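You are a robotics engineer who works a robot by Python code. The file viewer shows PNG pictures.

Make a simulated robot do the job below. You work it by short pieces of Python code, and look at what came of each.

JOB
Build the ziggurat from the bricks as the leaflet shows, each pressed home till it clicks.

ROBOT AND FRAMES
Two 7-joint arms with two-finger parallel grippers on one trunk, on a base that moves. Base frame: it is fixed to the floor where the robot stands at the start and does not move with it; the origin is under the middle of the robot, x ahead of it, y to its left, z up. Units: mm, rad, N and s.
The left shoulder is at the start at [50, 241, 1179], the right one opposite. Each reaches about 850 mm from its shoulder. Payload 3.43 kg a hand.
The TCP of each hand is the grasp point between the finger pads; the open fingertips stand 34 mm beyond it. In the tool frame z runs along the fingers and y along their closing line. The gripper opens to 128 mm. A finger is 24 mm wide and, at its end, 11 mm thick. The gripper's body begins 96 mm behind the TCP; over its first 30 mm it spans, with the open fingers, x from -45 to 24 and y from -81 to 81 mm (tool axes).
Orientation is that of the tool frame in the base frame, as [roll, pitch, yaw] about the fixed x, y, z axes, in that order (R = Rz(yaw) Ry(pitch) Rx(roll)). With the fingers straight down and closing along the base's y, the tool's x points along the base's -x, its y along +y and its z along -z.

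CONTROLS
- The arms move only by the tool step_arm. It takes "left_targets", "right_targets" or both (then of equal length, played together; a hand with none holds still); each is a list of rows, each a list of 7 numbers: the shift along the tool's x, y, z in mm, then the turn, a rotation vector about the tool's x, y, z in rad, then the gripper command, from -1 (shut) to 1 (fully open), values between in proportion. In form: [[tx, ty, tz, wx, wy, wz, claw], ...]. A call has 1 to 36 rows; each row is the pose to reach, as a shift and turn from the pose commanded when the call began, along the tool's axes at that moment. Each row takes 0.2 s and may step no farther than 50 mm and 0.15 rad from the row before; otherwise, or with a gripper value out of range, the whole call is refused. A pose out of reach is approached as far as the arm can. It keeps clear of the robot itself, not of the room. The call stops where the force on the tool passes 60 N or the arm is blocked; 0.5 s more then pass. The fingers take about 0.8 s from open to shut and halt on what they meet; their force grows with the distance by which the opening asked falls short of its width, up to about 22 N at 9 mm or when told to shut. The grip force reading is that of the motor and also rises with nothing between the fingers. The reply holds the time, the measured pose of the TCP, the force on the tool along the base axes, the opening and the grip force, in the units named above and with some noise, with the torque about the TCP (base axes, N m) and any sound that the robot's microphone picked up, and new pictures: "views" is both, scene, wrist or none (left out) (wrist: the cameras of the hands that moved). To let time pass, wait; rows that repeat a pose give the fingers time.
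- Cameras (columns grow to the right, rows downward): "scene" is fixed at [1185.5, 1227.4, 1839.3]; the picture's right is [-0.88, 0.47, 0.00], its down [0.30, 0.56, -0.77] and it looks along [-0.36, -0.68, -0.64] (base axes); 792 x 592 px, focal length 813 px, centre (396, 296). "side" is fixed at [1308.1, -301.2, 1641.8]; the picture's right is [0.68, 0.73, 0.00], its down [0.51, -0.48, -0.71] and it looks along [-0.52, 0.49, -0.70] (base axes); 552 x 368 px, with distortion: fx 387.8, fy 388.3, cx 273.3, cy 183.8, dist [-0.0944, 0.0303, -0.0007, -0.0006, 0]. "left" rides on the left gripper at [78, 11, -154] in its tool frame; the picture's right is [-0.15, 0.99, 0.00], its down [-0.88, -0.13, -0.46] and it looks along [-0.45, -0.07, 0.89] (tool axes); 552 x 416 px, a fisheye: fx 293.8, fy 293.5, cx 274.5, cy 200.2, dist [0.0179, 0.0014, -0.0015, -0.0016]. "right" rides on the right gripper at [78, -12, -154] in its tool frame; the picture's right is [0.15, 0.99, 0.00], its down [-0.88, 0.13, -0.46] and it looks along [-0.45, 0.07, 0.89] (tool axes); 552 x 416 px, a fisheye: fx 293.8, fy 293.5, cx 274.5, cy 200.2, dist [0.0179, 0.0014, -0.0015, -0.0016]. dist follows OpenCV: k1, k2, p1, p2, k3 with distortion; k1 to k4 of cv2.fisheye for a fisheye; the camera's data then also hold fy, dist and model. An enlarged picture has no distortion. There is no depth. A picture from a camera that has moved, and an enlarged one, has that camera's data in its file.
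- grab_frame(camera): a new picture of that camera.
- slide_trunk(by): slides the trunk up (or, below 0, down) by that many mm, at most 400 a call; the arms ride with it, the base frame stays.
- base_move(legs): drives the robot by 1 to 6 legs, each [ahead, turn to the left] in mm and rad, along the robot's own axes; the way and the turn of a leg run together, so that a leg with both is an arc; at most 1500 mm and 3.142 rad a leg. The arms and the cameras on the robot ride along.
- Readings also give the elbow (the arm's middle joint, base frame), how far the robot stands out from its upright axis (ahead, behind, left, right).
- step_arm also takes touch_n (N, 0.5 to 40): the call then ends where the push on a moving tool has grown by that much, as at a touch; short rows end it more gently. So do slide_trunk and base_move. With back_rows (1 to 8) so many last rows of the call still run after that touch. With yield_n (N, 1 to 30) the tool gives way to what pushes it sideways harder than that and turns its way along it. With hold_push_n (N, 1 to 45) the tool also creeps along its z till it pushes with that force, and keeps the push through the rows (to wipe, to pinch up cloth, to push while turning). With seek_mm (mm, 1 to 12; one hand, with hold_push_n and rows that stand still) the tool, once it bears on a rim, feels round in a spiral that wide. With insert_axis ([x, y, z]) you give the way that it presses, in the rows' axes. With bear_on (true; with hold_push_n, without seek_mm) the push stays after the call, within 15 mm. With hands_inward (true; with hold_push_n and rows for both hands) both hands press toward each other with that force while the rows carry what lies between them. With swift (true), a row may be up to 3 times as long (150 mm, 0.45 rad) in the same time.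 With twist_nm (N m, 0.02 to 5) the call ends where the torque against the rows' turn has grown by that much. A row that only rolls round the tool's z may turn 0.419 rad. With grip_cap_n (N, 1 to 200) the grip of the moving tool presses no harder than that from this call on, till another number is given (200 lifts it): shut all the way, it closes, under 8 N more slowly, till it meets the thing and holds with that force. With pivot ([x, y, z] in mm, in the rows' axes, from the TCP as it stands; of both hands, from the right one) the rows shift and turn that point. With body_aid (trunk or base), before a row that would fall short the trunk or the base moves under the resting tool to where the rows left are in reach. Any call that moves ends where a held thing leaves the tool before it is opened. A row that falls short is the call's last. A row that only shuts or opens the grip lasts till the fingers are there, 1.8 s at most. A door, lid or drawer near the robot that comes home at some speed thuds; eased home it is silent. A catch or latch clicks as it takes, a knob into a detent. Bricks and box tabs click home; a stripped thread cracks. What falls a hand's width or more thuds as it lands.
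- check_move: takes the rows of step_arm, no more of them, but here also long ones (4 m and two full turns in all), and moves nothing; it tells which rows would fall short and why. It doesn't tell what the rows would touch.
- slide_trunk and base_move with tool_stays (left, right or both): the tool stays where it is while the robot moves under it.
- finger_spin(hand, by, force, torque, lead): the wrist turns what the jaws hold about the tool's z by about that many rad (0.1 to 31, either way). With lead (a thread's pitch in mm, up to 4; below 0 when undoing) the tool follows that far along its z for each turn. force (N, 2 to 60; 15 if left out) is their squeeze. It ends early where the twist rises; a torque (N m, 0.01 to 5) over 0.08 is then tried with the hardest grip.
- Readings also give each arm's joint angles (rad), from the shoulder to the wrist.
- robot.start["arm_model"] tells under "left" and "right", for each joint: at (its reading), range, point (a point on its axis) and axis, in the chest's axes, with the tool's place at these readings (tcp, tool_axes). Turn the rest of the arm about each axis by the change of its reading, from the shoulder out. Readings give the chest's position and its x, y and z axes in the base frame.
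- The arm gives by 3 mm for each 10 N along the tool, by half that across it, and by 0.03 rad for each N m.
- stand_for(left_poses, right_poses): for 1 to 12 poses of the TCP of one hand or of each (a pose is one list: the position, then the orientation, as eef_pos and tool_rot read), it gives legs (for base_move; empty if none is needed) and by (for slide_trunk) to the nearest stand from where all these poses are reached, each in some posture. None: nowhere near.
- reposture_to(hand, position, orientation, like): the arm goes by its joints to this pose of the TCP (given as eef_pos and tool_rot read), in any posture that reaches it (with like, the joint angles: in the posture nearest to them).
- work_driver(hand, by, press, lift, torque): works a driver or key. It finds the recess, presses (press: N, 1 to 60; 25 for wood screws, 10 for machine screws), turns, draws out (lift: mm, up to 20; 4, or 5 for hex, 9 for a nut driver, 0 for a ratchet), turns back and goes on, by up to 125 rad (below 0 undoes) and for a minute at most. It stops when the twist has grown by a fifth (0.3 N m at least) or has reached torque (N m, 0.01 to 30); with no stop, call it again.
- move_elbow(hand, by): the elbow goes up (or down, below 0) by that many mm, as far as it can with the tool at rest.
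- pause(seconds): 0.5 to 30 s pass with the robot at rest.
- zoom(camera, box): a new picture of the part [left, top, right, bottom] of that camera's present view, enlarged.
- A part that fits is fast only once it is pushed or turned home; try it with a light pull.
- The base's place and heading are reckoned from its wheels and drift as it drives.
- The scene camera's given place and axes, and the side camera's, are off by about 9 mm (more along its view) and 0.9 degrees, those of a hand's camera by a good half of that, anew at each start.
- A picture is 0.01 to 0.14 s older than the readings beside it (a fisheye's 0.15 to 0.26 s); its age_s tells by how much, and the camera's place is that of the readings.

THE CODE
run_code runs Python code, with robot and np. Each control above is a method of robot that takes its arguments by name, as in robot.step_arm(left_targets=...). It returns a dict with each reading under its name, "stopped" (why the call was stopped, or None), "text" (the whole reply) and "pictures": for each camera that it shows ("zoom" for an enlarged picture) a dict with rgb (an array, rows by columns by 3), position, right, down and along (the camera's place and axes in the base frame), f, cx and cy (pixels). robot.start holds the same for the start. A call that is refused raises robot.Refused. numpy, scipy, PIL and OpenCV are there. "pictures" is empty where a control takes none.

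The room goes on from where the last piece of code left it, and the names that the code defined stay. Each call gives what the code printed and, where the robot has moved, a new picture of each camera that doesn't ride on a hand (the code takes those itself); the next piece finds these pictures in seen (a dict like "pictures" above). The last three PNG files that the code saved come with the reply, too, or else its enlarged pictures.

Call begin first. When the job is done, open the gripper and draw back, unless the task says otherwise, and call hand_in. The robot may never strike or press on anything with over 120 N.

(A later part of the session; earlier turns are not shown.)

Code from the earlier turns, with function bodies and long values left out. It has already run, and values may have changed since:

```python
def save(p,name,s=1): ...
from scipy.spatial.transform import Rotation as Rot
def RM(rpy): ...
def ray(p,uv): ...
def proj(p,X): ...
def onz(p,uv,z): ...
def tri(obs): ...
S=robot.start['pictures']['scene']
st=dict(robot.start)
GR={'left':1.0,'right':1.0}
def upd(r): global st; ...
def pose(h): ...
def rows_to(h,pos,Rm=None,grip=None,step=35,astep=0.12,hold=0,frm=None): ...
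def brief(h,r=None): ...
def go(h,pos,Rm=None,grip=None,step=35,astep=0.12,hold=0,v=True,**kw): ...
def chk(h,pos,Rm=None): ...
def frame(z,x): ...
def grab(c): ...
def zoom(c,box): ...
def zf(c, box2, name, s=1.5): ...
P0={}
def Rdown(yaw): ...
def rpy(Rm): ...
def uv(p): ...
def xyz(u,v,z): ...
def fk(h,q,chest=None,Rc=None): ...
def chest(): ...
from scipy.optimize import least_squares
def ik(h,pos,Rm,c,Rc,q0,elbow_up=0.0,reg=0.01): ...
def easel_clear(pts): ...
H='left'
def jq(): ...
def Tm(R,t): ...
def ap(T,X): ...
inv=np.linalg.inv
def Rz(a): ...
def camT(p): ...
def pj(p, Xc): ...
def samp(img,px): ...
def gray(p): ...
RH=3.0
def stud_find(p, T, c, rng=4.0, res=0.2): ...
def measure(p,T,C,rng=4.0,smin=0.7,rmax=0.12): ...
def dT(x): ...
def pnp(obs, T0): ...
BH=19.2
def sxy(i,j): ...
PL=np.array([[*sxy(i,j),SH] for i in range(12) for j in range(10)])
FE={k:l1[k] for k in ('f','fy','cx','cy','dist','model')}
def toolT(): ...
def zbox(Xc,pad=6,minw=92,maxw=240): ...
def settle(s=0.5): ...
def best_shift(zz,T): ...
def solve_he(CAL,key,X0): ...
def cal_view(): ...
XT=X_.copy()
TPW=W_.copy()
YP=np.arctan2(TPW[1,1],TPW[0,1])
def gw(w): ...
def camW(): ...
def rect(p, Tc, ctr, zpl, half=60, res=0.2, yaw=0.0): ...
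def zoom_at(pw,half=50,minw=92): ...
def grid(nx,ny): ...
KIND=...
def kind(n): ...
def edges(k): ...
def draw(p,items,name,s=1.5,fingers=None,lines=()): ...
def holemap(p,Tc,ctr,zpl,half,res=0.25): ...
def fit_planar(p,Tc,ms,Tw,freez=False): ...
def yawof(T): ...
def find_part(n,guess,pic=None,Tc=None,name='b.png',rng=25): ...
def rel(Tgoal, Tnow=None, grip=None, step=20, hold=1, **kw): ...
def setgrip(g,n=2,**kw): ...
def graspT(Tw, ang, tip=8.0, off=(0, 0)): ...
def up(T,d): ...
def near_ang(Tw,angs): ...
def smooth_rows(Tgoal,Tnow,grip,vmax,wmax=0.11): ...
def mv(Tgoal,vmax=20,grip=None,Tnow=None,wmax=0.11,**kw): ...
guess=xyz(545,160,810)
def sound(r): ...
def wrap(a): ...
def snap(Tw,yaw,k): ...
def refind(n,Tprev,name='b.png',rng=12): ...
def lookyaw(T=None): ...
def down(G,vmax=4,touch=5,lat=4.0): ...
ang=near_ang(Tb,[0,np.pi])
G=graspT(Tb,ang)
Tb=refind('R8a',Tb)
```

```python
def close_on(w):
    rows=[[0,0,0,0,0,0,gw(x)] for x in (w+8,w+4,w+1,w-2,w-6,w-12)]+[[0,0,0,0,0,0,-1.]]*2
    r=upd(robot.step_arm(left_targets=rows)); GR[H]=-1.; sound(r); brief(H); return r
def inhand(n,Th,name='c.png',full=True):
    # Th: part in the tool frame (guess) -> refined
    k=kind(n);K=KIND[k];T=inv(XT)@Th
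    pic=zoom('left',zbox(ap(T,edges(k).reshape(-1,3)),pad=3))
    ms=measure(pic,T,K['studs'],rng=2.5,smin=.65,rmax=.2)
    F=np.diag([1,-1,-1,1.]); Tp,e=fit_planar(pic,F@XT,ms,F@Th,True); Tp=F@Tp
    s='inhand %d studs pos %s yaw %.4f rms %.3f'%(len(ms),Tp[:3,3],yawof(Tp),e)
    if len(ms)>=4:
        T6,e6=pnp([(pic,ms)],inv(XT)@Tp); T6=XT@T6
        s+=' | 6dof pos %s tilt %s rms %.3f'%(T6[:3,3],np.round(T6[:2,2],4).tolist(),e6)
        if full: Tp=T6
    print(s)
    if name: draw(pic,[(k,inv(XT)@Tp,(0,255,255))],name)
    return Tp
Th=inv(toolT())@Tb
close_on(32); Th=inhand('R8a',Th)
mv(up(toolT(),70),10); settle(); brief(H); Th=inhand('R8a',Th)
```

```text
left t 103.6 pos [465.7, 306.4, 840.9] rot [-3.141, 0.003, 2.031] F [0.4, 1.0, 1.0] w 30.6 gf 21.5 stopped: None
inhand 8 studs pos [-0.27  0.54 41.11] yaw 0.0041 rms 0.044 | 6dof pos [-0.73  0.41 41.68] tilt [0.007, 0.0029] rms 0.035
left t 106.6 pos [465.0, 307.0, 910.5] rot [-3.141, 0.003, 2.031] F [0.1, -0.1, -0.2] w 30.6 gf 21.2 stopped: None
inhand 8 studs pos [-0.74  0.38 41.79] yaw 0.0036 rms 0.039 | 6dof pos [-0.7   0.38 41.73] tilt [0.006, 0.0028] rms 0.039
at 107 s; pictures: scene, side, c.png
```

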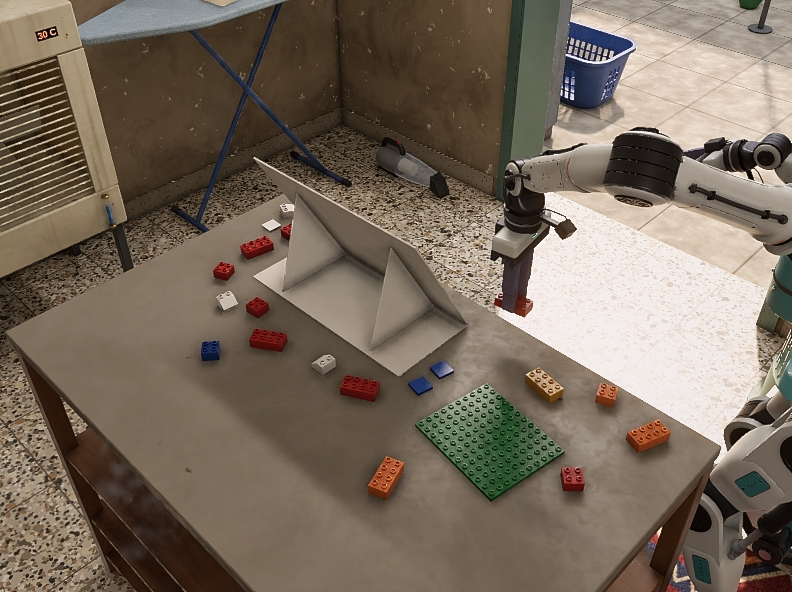

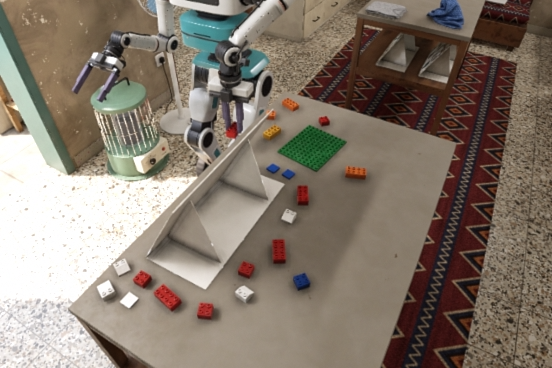

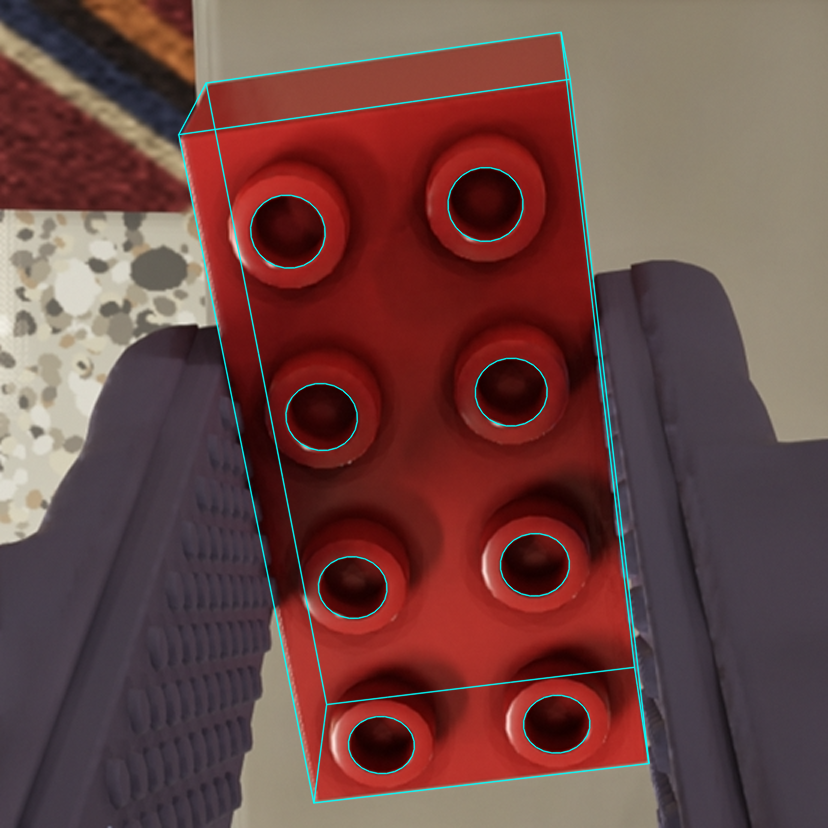

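```python
def tgt(i,j,layer,yaw): return Tm(Rz(yaw),[*sxy(i,j),layer*BH])
PLACED=[]   # (name, kind, pose in plate frame)
def box_hit(o,P,T,lo,hi):
    Ti=inv(T); o=ap(Ti,o); P=ap(Ti,P); d=P-o
    with np.errstate(divide='ignore',invalid='ignore'):
        t1=(np.array(lo)-o)/d; t2=(np.array(hi)-o)/d
    tn=np.minimum(t1,t2).max(-1); tf=np.maximum(t1,t2).min(-1)
    return (tn<tf)&(tn<1)&(tf>0)
def vis_studs(T,held=None):
    # T: plate->camera. studs whose ring is free to see
    C=[PL]+[ap(Tp,KIND[k]['studs']) for _,k,Tp in PLACED]; C=np.concatenate(C)
    o=inv(T)[:3,3]; ring=np.array([[0,0,0],[4,0,0],[-4,0,0],[0,4,0],[0,-4,0]])+[0,0,.2]
    P=C[:,None]+ring; hid=np.zeros(P.shape[:2],bool)
    boxes=[(Tp,[-KIND[k]['L']/2,-16,0],[KIND[k]['L']/2,16,KIND[k]['h']+(0 if k=='T' else 2)]) for _,k,Tp in PLACED]
    Tt=inv(T)@inv(XT); w=st['left_gripper_width']/2
    boxes+=[(Tt,[-13,w-1,-20],[13,w+12,35]),(Tt,[-13,-w-12,-20],[13,-w+1,35]),(Tt,[-13,w-1,-100],[13,w+19,-10]),(Tt,[-13,-w-19,-100],[13,-w+1,-10])]
    if held: k,Th=held; boxes.append((Tt@Th,[-KIND[k]['L']/2,-16,0],[KIND[k]['L']/2,16,KIND[k]['h']+(0 if k=='T' else 4)]))
    for Tb_,lo,hi in boxes: hid|=box_hit(o,P,Tb_,lo,hi)
    q=pj(FE,ap(T,C)); ok=~hid.any(1)&(q[:,0]>8)&(q[:,0]<544)&(q[:,1]>8)&(q[:,1]<255)
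    return C[ok]
def see_plate(held=None,rng=3.0,name=None,maxw=200,v=True):
    global TPW,LASTPIC
    T=inv(camW())@TPW; C=vis_studs(T,held)
    pic=zoom('left',zbox(ap(T,C),pad=7,maxw=maxw))
    if rng>2:
        ms=measure(pic,T,C[::2] if len(C)>40 else C,rng=rng,smin=.78); assert len(ms)>=6,len(ms)
        Tw,e=fit_planar(pic,camW(),ms,TPW); T=inv(camW())@Tw; C=vis_studs(T,held)
    ms=measure(pic,T,C,rng=1.6,smin=.75); assert len(ms)>=8,len(ms)
    T,e=pnp([(pic,ms)],T)
    er=np.array([np.linalg.norm(pj(pic,ap(T,m[0]))-m[1])*ap(T,m[0])[2]/pic['f'] for m in ms]); ms=[m for m,x in zip(ms,er) if x<0.25]
    T,e=pnp([(pic,ms)],T); Tn=camW()@T; D_=inv(TPW)@Tn
    if v: print('plate: %d/%d studs (%d out) rms %.3f shift %s dyaw %.4f tilt %s'%(len(ms),len(C),np.sum(er>=.25),e,D_[:3,3],yawof(D_),np.round(Tn[:2,2],4).tolist()))
    TPW=Tn; LASTPIC=(pic,T,ms)
    if name: draw(pic,[(k,T@Tp,(0,255,255)) for _,k,Tp in PLACED],name,lines=[(ap(T,m[0]+RH*np.stack([np.cos(np.linspace(0,6.3,15)),np.sin(np.linspace(0,6.3,15)),np.zeros(15)],1)),(255,255,0)) for m in ms])
    return T
def place_err(Tt,Th):
    E=inv(Tt)@inv(TPW)@toolT()@Th
    print('part vs seat: xyz',E[:3,3],'yaw %.4f'%yawof(E),'tilt',np.round(E[:2,2],4).tolist()); return E
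def seatT(Tt,Th,h): return TPW@up(Tt,h)@inv(Th)
def pick_sym(Tt,Th,k,look):
    # symmetric twin of the seat for which the camera looks along `look` (relative to plate x)
    s=KIND[k]['sym']; opts=[Tt@Tm(Rz(s*i),[0,0,0]) for i in range(int(round(2*np.pi/s)))]
    return min(opts,key=lambda T:abs(wrap(lookyaw(T@inv(Th))-look)))
Tt=pick_sym(tgt(3.5,1.5,0,0),Th,'8',0)
mv(up(toolT(),20),15)
mv(seatT(Tt,Th,60),20); settle(); jq()
see_plate(('8',Th),name='a.png'); place_err(Tt,Th)
mv(seatT(Tt,Th,14),6,touch_n=5); settle(); jq()
see_plate(('8',Th),name='a.png'); Th=inhand('R8a',Th); place_err(Tt,Th);
```

```text
q [0.154, 1.827, -0.581, 1.457, 1.887, -1.208, -0.438] elbow [ 726.  560. 1250.] chest [-19.8, 645.3, 1180.0]
plate: 56/56 studs (0 out) rms 0.016 shift [ 1.07  0.42 -0.99] dyaw 0.0021 tilt [0.0011, 0.0026]
part vs seat: xyz [-0.34  0.14 61.48] yaw -0.0011 tilt [-0.0074, -0.0007]
q [0.122, 1.745, -0.609, 1.44, 1.82, -1.127, -0.421] elbow [ 731.  557. 1223.] chest [-19.8, 645.3, 1180.0]
plate: 47/50 studs (0 out) rms 0.022 shift [-0.23 -0.8  -0.02] dyaw -0.0005 tilt [0.002, 0.001]
inhand 8 studs pos [-0.65  0.38 41.65] yaw 0.0034 rms 0.037 | 6dof pos [-0.69  0.51 41.7 ] tilt [0.0071, -0.0026] rms 0.035
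part vs seat: xyz [ 0.15  0.18 14.61] yaw -0.0010 tilt [-0.0016, 0.0104]
at 118 s; pictures: scene, side, a.png, c.png
```

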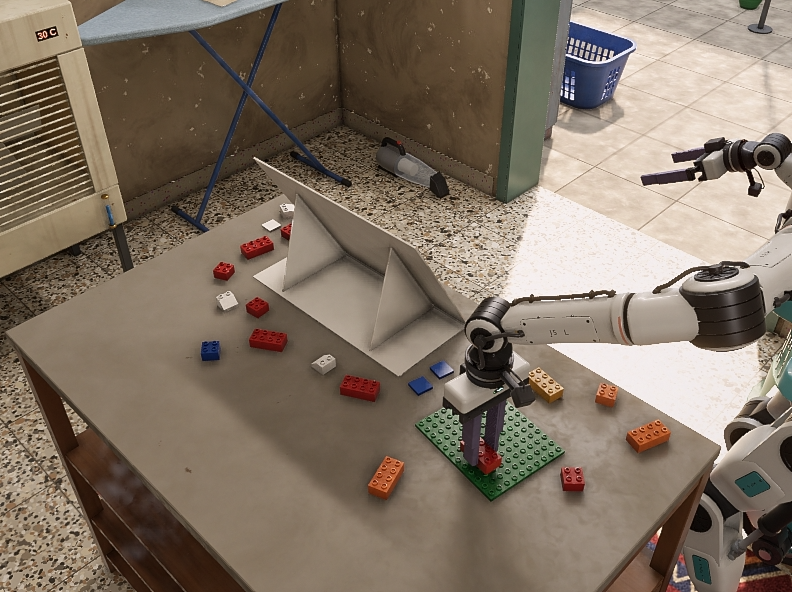

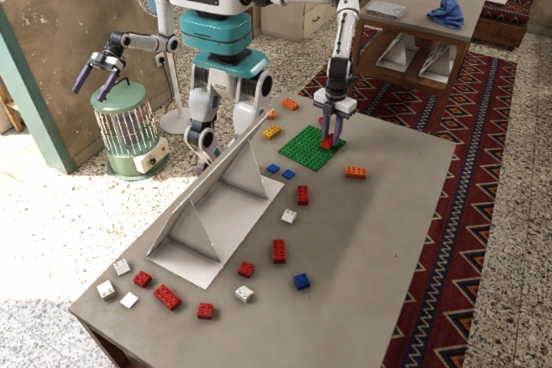

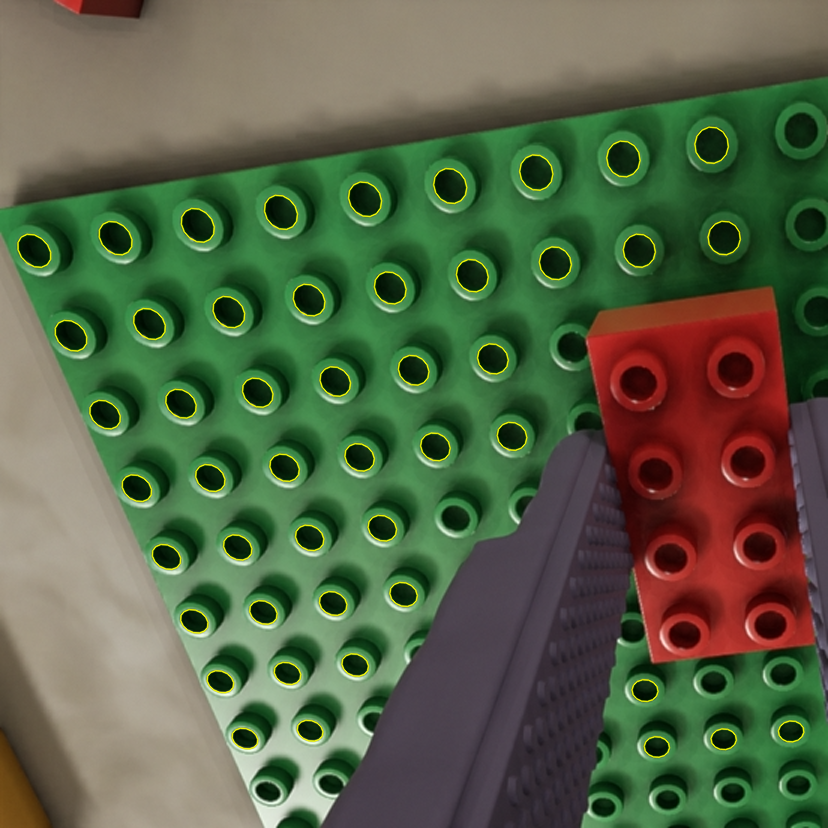

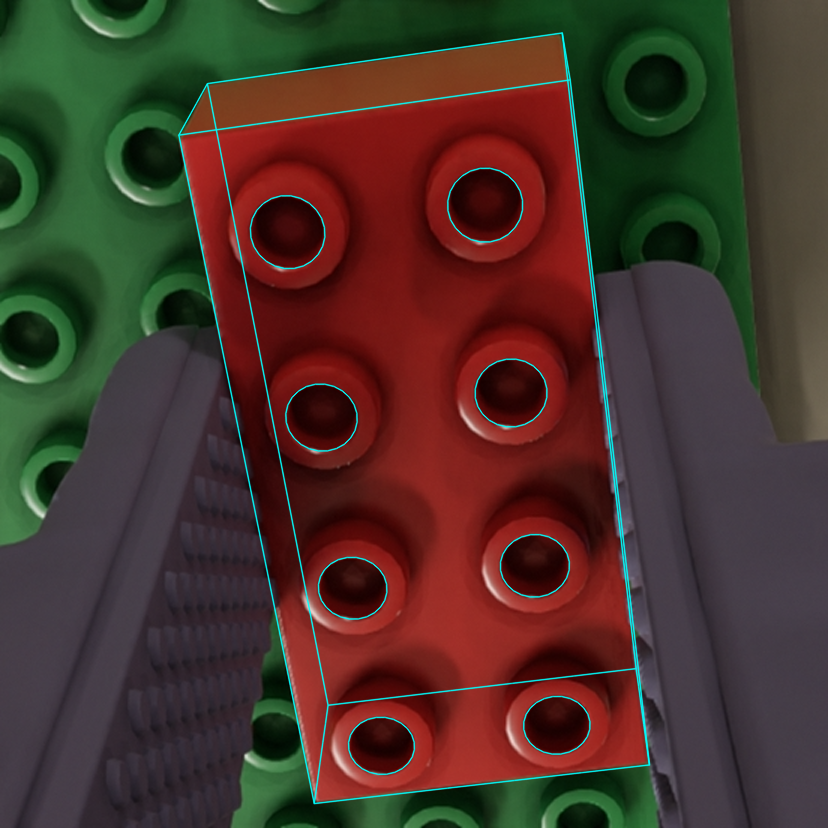

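```python
def level(Th): return Tm(Rz(yawof(Th))@np.diag([1,-1,-1.]),Th[:3,3])
Th=inhand('R8a',level(Th),full=False)
mv(seatT(Tt,Th,7),2,touch_n=4); settle(); see_plate(('8',Th),rng=1.6); place_err(Tt,Th)
r=mv(seatT(Tt,Th,-1),1,touch_n=4); r=settle(); print(r['left_mean force'])
see_plate(('8',Th),rng=1.6); Th=inhand('R8a',Th,full=False); place_err(Tt,Th);
```

```text
inhand 8 studs pos [-0.39  0.47 41.35] yaw 0.0036 rms 0.040 | 6dof pos [-0.72  0.53 41.76] tilt [0.0074, -0.004] rms 0.035
plate: 49/53 studs (0 out) rms 0.023 shift [-0.4   0.92  1.7 ] dyaw 0.0007 tilt [0.0018, 0.0012]
part vs seat: xyz [ 0.5  -0.25  6.77] yaw -0.0013 tilt [0.0051, -0.0026]
   >> stopped in row 9 (left hand): the force on the tool changed by as much as was asked; the commanded pose now lies on the row's line, as far along as the tool got
left t 122.4 pos [685.9, 541.0, 850.7] rot [-3.137, 0.004, 1.719] F [-0.1, -0.1, 0.9] w 30.6 gf 21.3 stopped: stopped in row 9 (left hand): the force on the tool changed by as much as was asked; the commanded pose now lies on the row's line, as far along as the tool got
[-0.35, -0.23, 0.02]
plate: 47/52 studs (0 out) rms 0.026 shift [ 0.86  0.5  -1.44] dyaw -0.0007 tilt [0.0019, 0.0002]
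inhand 8 studs pos [-0.37  0.51 41.25] yaw 0.0034 rms 0.036 | 6dof pos [-0.7   0.54 41.65] tilt [0.0072, -0.003] rms 0.031
part vs seat: xyz [ 0.03 -0.06  3.77] yaw -0.0014 tilt [0.0041, -0.0026]
at 123 s; pictures: scene, side, c.png
```

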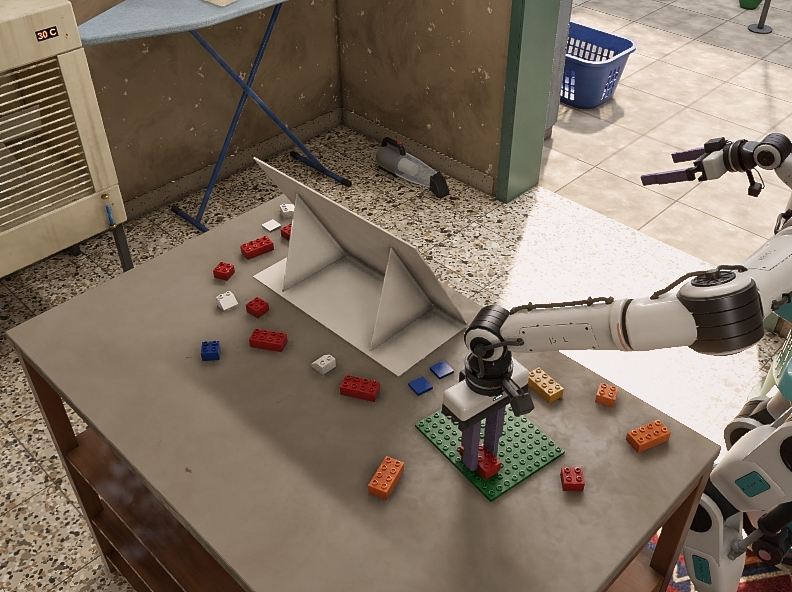

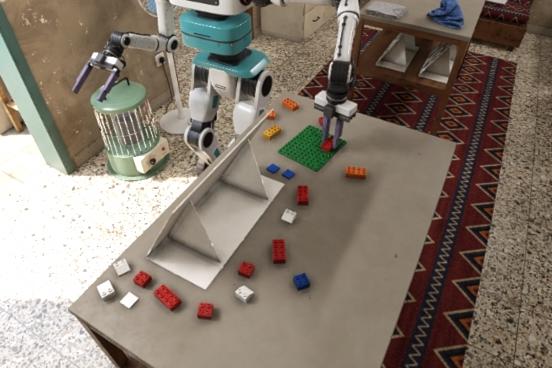

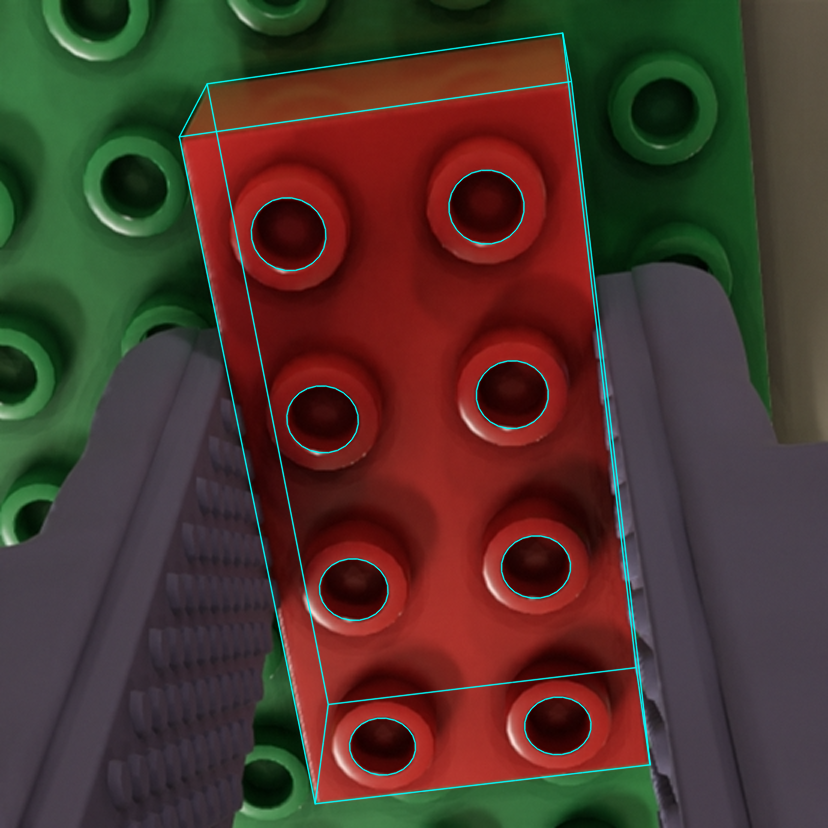

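```python
def press(F,n=10,**kw):
    r=upd(robot.step_arm(left_targets=[[0,0,0,0,0,0,float(GR[H])]]*n,hold_push_n=F,**kw)); sound(r); brief(H); print('mean',r.get('left_mean force'),'tq',r['left_torque']); return r
r=press(20); print(r['text']); print(r.keys())
settle(); see_plate(('8',Th),rng=1.6); Th=inhand('R8a',Th,full=False); place_err(Tt,Th);
```

```text
left t 125.0 pos [685.8, 542.4, 850.0] rot [-3.141, 0.008, 1.719] F [-2.1, 3.8, 19.5] w 30.6 gf 21.1 stopped: None
mean [-2.27, 3.11, 17.54] tq [0.16, 0.11, -0.03]
t: 125.0
left_eef_pos: [685.8, 542.4, 850.0]
left_tool_rot: [-3.141, 0.008, 1.719]
left_force: [-2.1, 3.8, 19.5]
left_mean force: [-2.27, 3.11, 17.54]
left_torque: [0.16, 0.11, -0.03]
left_gripper_width: 30.6
left_gripper_force: 21.1
left_joint angles: [0.12, 1.712, -0.62, 1.41, 1.817, -1.108, -0.442]
left_elbow: [522.2, 757.9, 1214.6]
right_eef_pos: [-128.6, 74.7, 879.1]
right_tool_rot: [3.14, 1.046, 1.887]
right_force: [0.3, -0.7, -0.1]
right_mean force: [0.08, -0.03, -0.07]
right_torque: [0.02, -0.01, -0.02]
right_gripper_width: 128.0
right_gripper_force: 0.0
right_joint angles: [-0.124, 0.171, 0.045, 2.185, 0.127, -1.018, 0.072]
right_elbow: [-289.4, 523.7, 874.8]
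left joints allow a turn about the tool's z of: [2.443, -3.491]
trunk travel left (down, up): [-351.0, 50.0]
robot x, y, heading: [-21.6, 645.4, -1.251]
stands out: [545.0, 280.0, 707.0, 362.0]
chest position: [-22.7, 647.5, 1180.1]
chest axes: [[0.3117, -0.9502, 0.0014], [0.9502, 0.3117, 0.0022], [-0.0026, 0.0006, 1.0]]
dict_keys(['stopped', 'text', 't', 'left_eef_pos', 'left_tool_rot', 'left_force', 'left_mean force', 'left_torque', 'left_gripper_width', 'left_gripper_force', 'left_joint angles', 'left_elbow', 'right_eef_pos', 'right_tool_rot', 'right_force', 'right_mean force', 'right_torque', 'right_gripper_width', 'right_gripper_force', 'right_joint angles', 'right_elbow', "left joints allow a turn about the tool's z of", 'trunk travel left (down, up)', 'robot x, y, heading', 'stands out', 'chest position', 'chest axes', 'pictures'])
plate: 46/51 studs (0 out) rms 0.023 shift [-1.26  0.24  0.09] dyaw -0.0003 tilt [0.0011, 0.0039]
inhand 8 studs pos [-0.36  0.54 41.1 ] yaw 0.0035 rms 0.038 | 6dof pos [-0.78  0.57 41.61] tilt [0.0093, -0.003] rms 0.029
part vs seat: xyz [ 0.02 -0.12  3.24] yaw -0.0011 tilt [0.0043, 0.001]
at 126 s; pictures: scene, side, c.png
```

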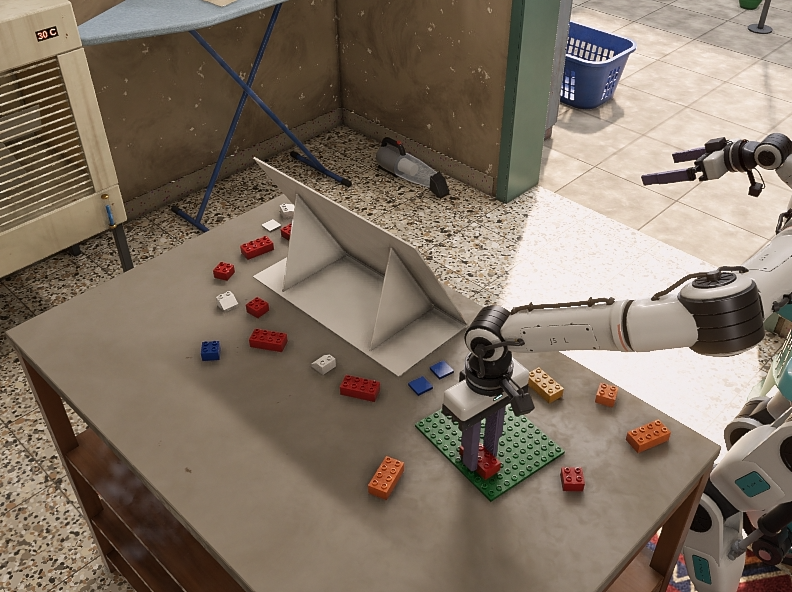

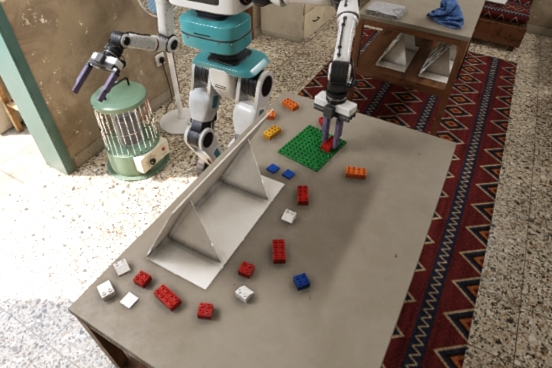

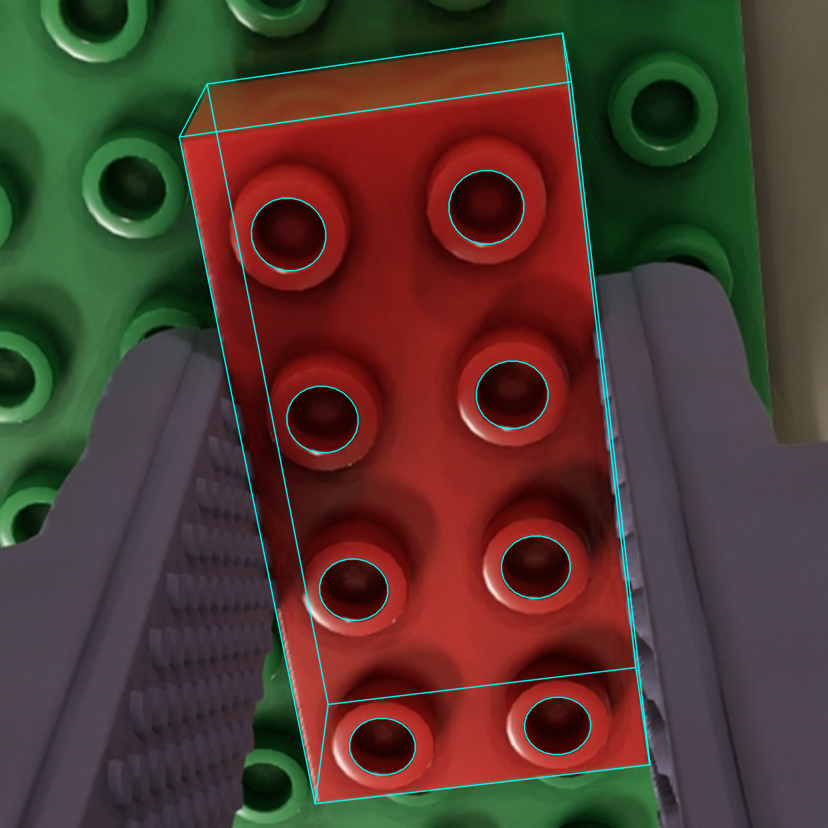

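```python
r=press(32)
r=settle();print(r['left_mean force']); see_plate(('8',Th),rng=1.6); Th=inhand('R8a',Th,full=False); place_err(Tt,Th);
```

```text
>> heard: click
left t 127.7 pos [684.9, 542.5, 844.1] rot [-3.141, 0.002, 1.72] F [-6.5, 6.1, 31.9] w 30.7 gf 21.4 stopped: None
mean [-4.79, 4.75, 28.13] tq [0.14, 0.15, -0.05]
[-5.38, 6.1, 31.76]
plate: 44/49 studs (0 out) rms 0.024 shift [-0.92 -0.85 -0.64] dyaw 0.0009 tilt [0.0013, 0.0015]
inhand 8 studs pos [ 0.07  0.48 38.7 ] yaw 0.0036 rms 0.034 | 6dof pos [-0.17  0.53 38.99] tilt [0.0053, -0.0033] rms 0.030
part vs seat: xyz [-0.02 -0.06  0.29] yaw -0.0012 tilt [0.0007, 0.0009]
at 128 s; pictures: scene, side, c.png
```

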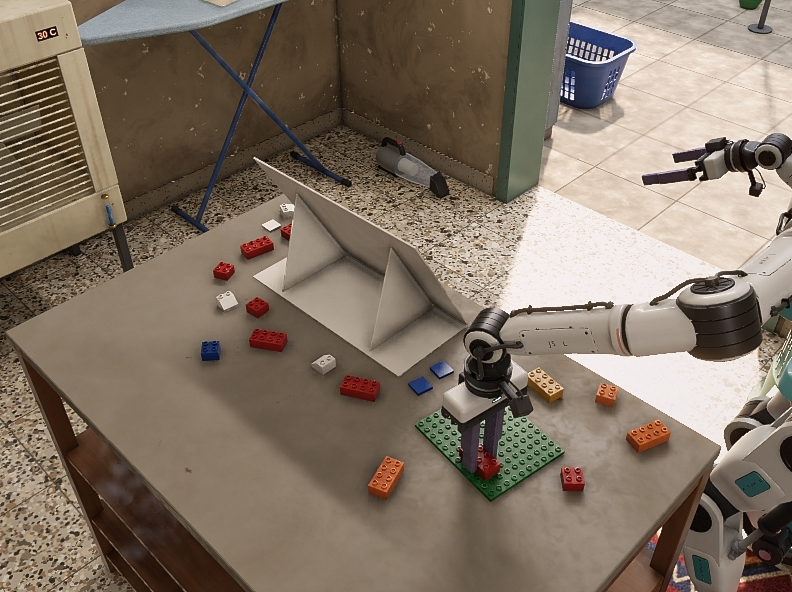

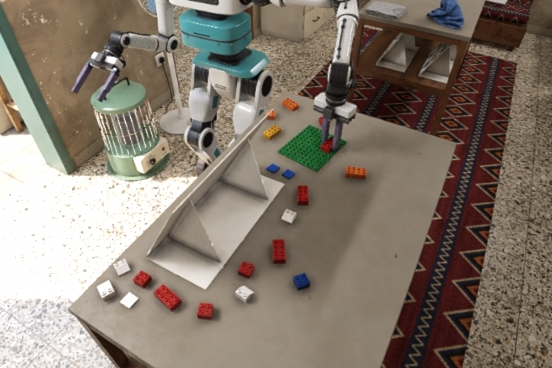

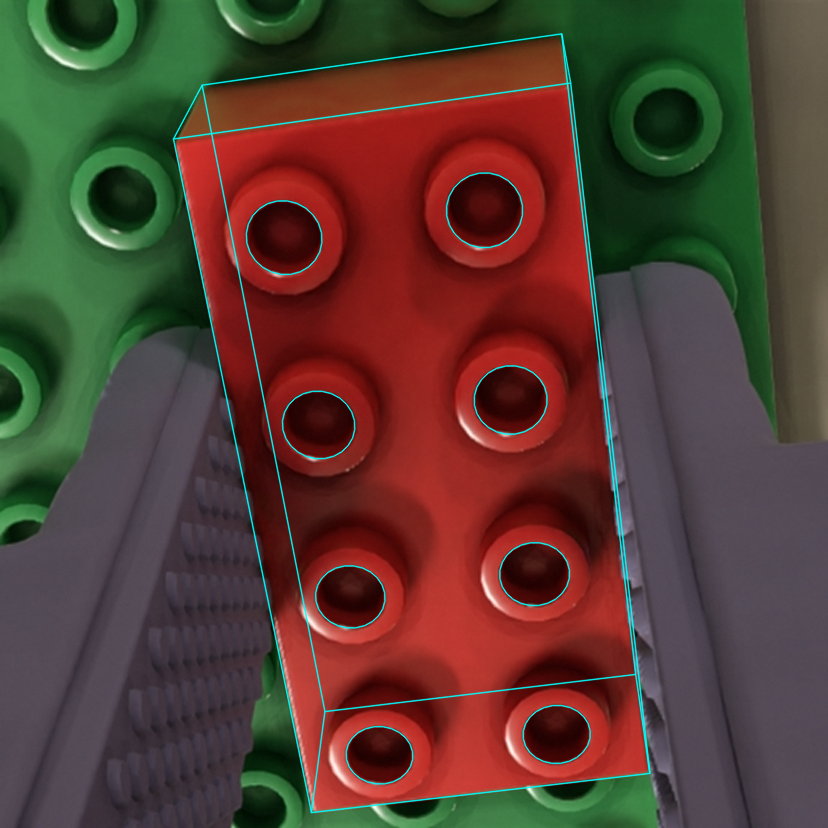

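```python
def release(w,lift=50):
    for i in range(3):
        r=settle(); f=r['left_mean force'][2]
        if f<4: break
        d=(f-1.5)*0.28; upd(robot.step_arm(left_targets=[[0,0,-d*a,0,0,0,float(GR[H])] for a in(.35,.7,1,1)]))
    print('unloaded',st['left_mean force'])
    r=upd(robot.step_arm(left_targets=[[0,0,0,0,0,0,gw(x)] for x in (w-6,w-2,w+2,w+6,w+9,w+9)])); GR[H]=gw(w+9); sound(r); brief(H)
    r=mv(up(toolT(),20),4,touch_n=6); assert not r['stopped']
    mv(up(toolT(),lift-20),12); settle()
def check_seat(n,Tt,name='a.png'):
    k=kind(n); T=see_plate(rng=2.5); K=KIND[k]
    pic=zoom('left',zbox(ap(T@Tt,edges(k).reshape(-1,3)),pad=12))
    if len(K['studs']):
        ms=measure(pic,T@Tt,K['studs'],rng=2.5,smin=.65,rmax=.2)
        if len(ms)>=2:
            Tf,e=fit_planar(pic,inv(T),ms,Tt,True); E=inv(Tt)@Tf
            # height alone, with x, y and heading fixed by the stud grid
            O=np.array([m[0] for m in ms]);Q=np.array([m[1] for m in ms])
            dz=[least_squares(lambda x:(pj(pic,ap(T@up(Tt,x[0]),o))-q).ravel(),[0.]).x[0] for o,q in zip(O,Q)]
            print('seat',n,len(ms),'studs: offset',E[:3,3],'yaw %.4f rms %.3f'%(yawof(E),e),'stud heights',np.round(dz,2))
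    draw(pic,[(k,T@Tt,(0,255,255))],name)
release(32); PLACED.append(('R8a','8',Tt)); setgrip(gw(70),3); settle(); check_seat('R8a',Tt)
```

```text
unloaded [-0.2, 0.48, 7.91]
left t 134.6 pos [684.8, 542.4, 843.8] rot [-3.141, 0.002, 1.72] F [0.3, 0.5, -0.6] w 41.3 gf 0.0 stopped: None
plate: 80/80 studs (0 out) rms 0.032 shift [0.44 0.78 1.37] dyaw -0.0002 tilt [0.001, 0.0007]
seat R8a 8 studs: offset [-0.07 -0.04  0.13] yaw -0.0000 rms 0.006 stud heights [0.26 0.26 0.29 0.29 0.36 0.34 0.4  0.27]
at 140 s; pictures: scene, side, a.png
```

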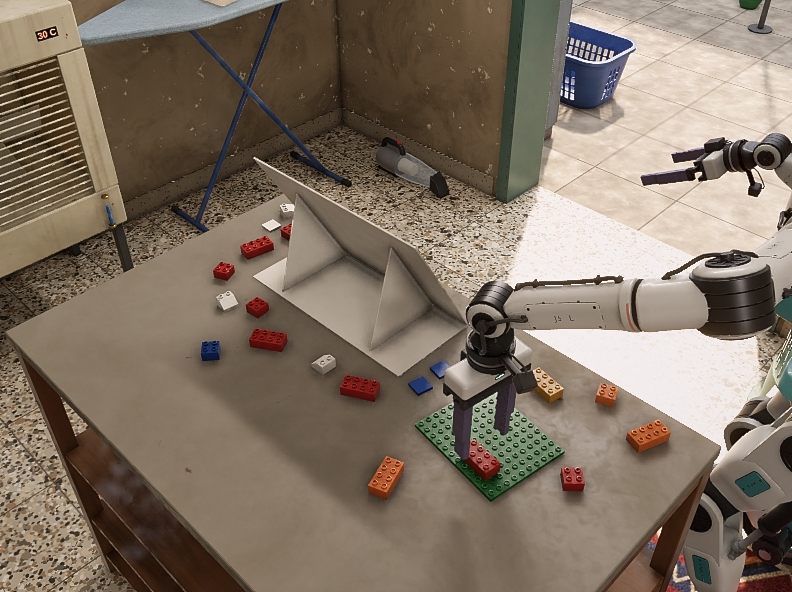

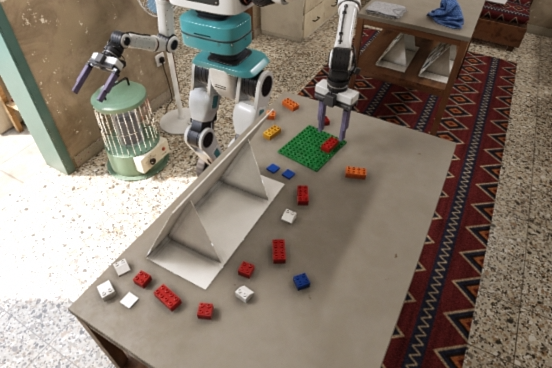

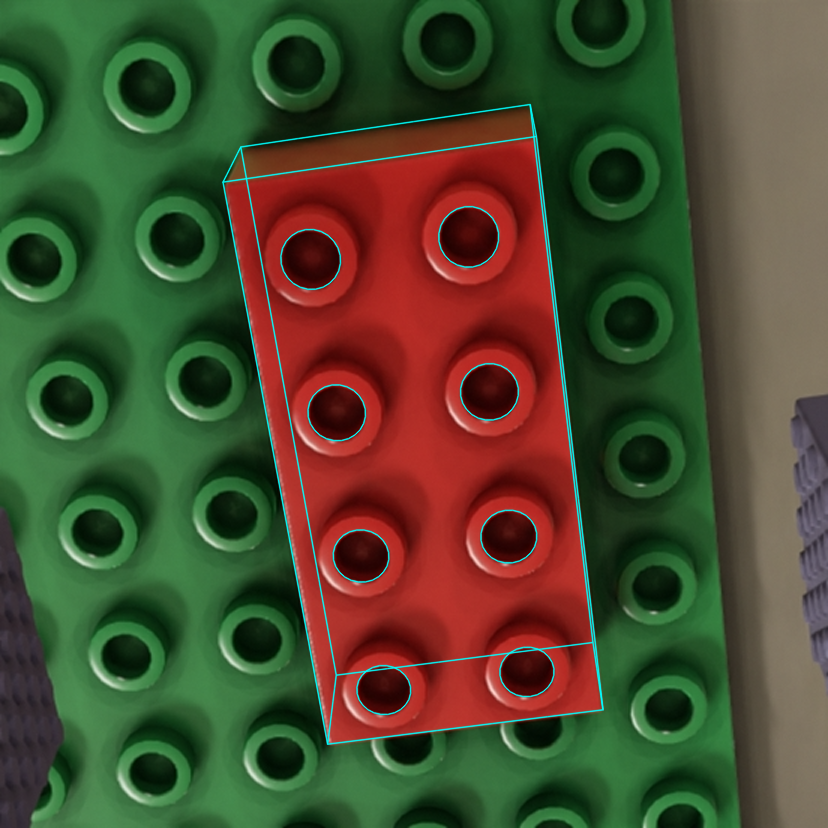

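```python
r=upd(robot.slide_trunk(by=45));print(r['stopped'],r['trunk travel left (down, up)']);brief(H)
mv(Tm(Rdown(YP-np.pi/2),xyz(720,270,1100)),25); settle(); brief(H); jq()
e1=grab('left'); e1T=camW(); save(e1,'a.png',2)
mv(Tm(Rdown(YP-np.pi/2)@Rot.from_rotvec([0,-0.5,0]).as_matrix(),xyz(860,230,1100)),25); settle(); brief(H); jq()
e2=grab('left'); e2T=camW(); save(e2,'b.png',2)
```

```text
None [-396.0, 5.0]
left t 141.5 pos [685.6, 541.4, 937.3] rot [-3.139, 0.002, 1.72] F [1.1, 0.0, -0.7] w 70.6 gf 0.1 stopped: None
left t 144.9 pos [599.1, 482.2, 1099.3] rot [3.141, 0.001, 1.71] F [-0.9, -0.9, 0.4] w 70.6 gf 0.0 stopped: None
q [0.152, 2.037, -0.241, 1.693, 2.019, -1.452, -0.173] elbow [ 703.  571. 1361.] chest [-20.5, 645.8, 1225.4]
left t 147.8 pos [743.6, 489.0, 1099.3] rot [-3.14, 0.5, 1.717] F [-0.3, 0.2, 1.0] w 70.6 gf 0.1 stopped: None
q [0.625, 1.857, -0.693, 1.265, 2.124, -1.201, -0.707] elbow [ 724.  601. 1295.] chest [-20.6, 645.8, 1225.4]
at 148 s; pictures: scene, side, a.png, b.png
```

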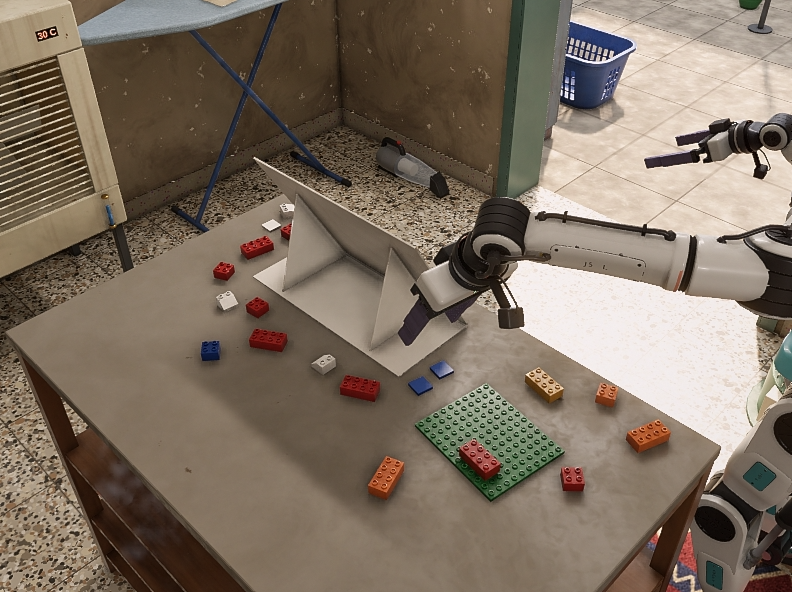

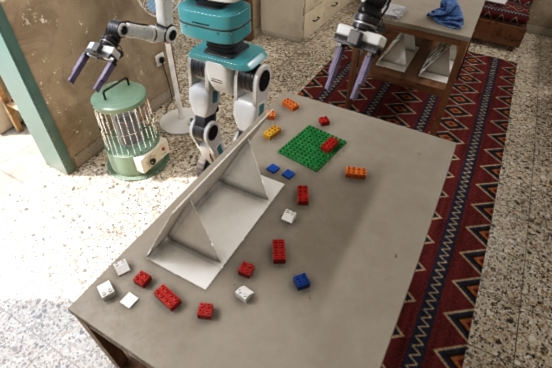

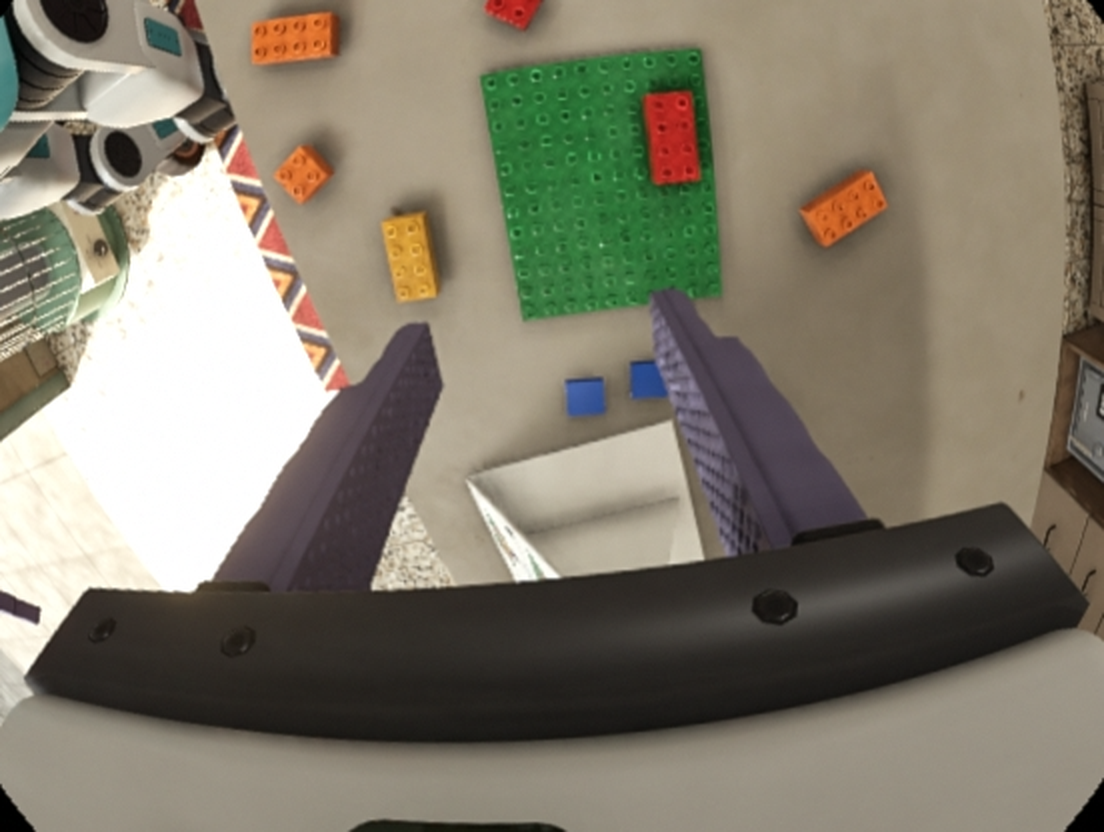

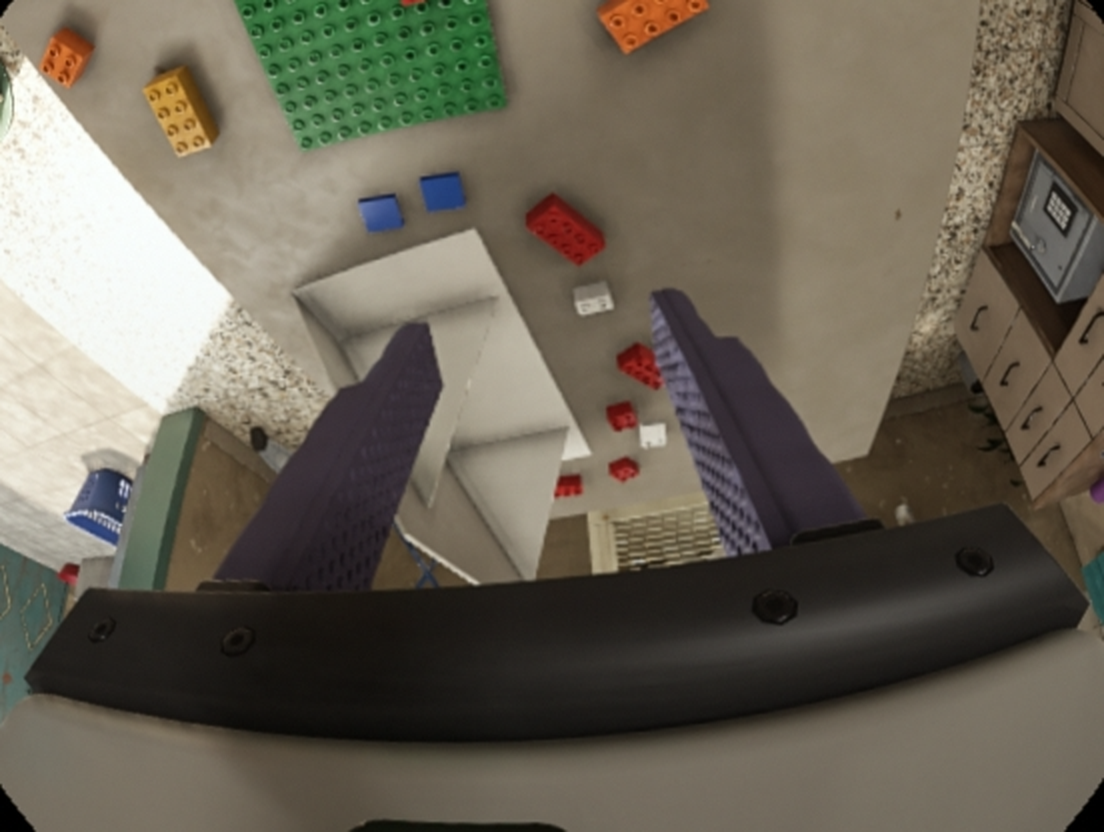

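```python
def aspic(p,Tc): q=dict(p); q.update(position=Tc[:3,3],right=Tc[:3,0],down=Tc[:3,1],along=Tc[:3,2]); return q
E1=aspic(e1,e1T);E2=aspic(e2,e2T)
h=lambda a:(np.array(a,float)+.5)/2-.5
for n,a in dict(fl=(294,293),bl=(474,229),br=(591,454),g1=(497,297),g2=(566,428)).items(): print(n,uv(onz(E2,h(a),803)[0]))
print('fl',uv(onz(E1,h((468,480)),803)[0]),'bl',uv(onz(E1,h((672,419)),803)[0]))
print('scene bl,br,fl',uv(onz(S,[(399,375),(252,277),(467,325)],803)))
for n,o in dict(top=[(E2,h((399,521))),(S,(404,247))],gtop=[(E2,h((431,506))),(S,(384,248))]).items():
    X,e=tri(o);print(n,uv(X),e)
for n,a in dict(R8b=(566,229),Sa=(593,298),R4b=(621,416),Sb=(652,435),R4c=(624,468),TBa=(381,212),TBb=(443,191)).items(): print(n,uv(onz(E2,h(a),803 if n[0]=='T' else 812)[0]),uv(P0[n]))
for n,a in dict(O8a=(295,38),O4=(304,174),Y8=(411,256),O8b=(844,207)).items(): print(n,uv(onz(E1,h(a),815)[0]),uv(P0[n]))
print('edge',uv(onz(E2,[h((60,90)),h((228,297))],800)),uv(onz(E1,[h((225,90)),h((335,385))],800)))
```

```text
fl [574.69  68.43 803.  ]
bl [763.5   69.93 803.  ]
br [ 759.18 -345.16  803.  ]
g1 [751.62 -13.88 803.  ]
g2 [ 746.23 -265.24  803.  ]
fl [572.1   65.34 803.  ] bl [764.88  69.37 803.  ]
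scene bl,br,fl [[ 760.85   79.72  803.  ]
 [ 765.6  -335.36  803.  ]
 [ 572.64   80.44  803.  ]]
top [ 700.65   36.36 1036.05] [np.float64(3.5718435786895038), np.float64(3.57184357868938)]
gtop [ 692.95  -20.33 1000.42] [np.float64(2.3723793690625965), np.float64(2.3723793690625627)]
R8b [837.18  49.54 812.  ] [839.26  50.27 808.  ]
Sa [837.69 -38.58 812.  ] [841.73 -42.03 808.  ]
R4b [ 819.98 -250.71  812.  ] [ 824.99 -252.21  808.  ]
Sb [ 849.02 -312.61  812.  ] [ 855.94 -312.12  808.  ]
R4c [ 796.16 -389.09  812.  ] [ 800.   -396.63  808.  ]
TBa [699.84 116.74 803.  ] [698.84 118.17 800.  ]
TBb [755.81 115.63 803.  ] [757.3  118.57 800.  ]
O8a [591.   465.23 815.  ] [583.42 472.36 808.  ]
O4 [557.8  365.84 815.  ] [556.23 369.19 808.  ]
Y8 [611.78 275.17 815.  ] [607.33 276.21 808.  ]
O8b [942.03 214.28 815.  ] [944.38 219.52 808.  ]
edge [[521.07 350.61 800.  ]
 [505.13  91.85 800.  ]] [[514.39 460.46 800.  ]
 [495.19 192.31 800.  ]]
at 148 s; pictures: none, as the robot has not moved
```

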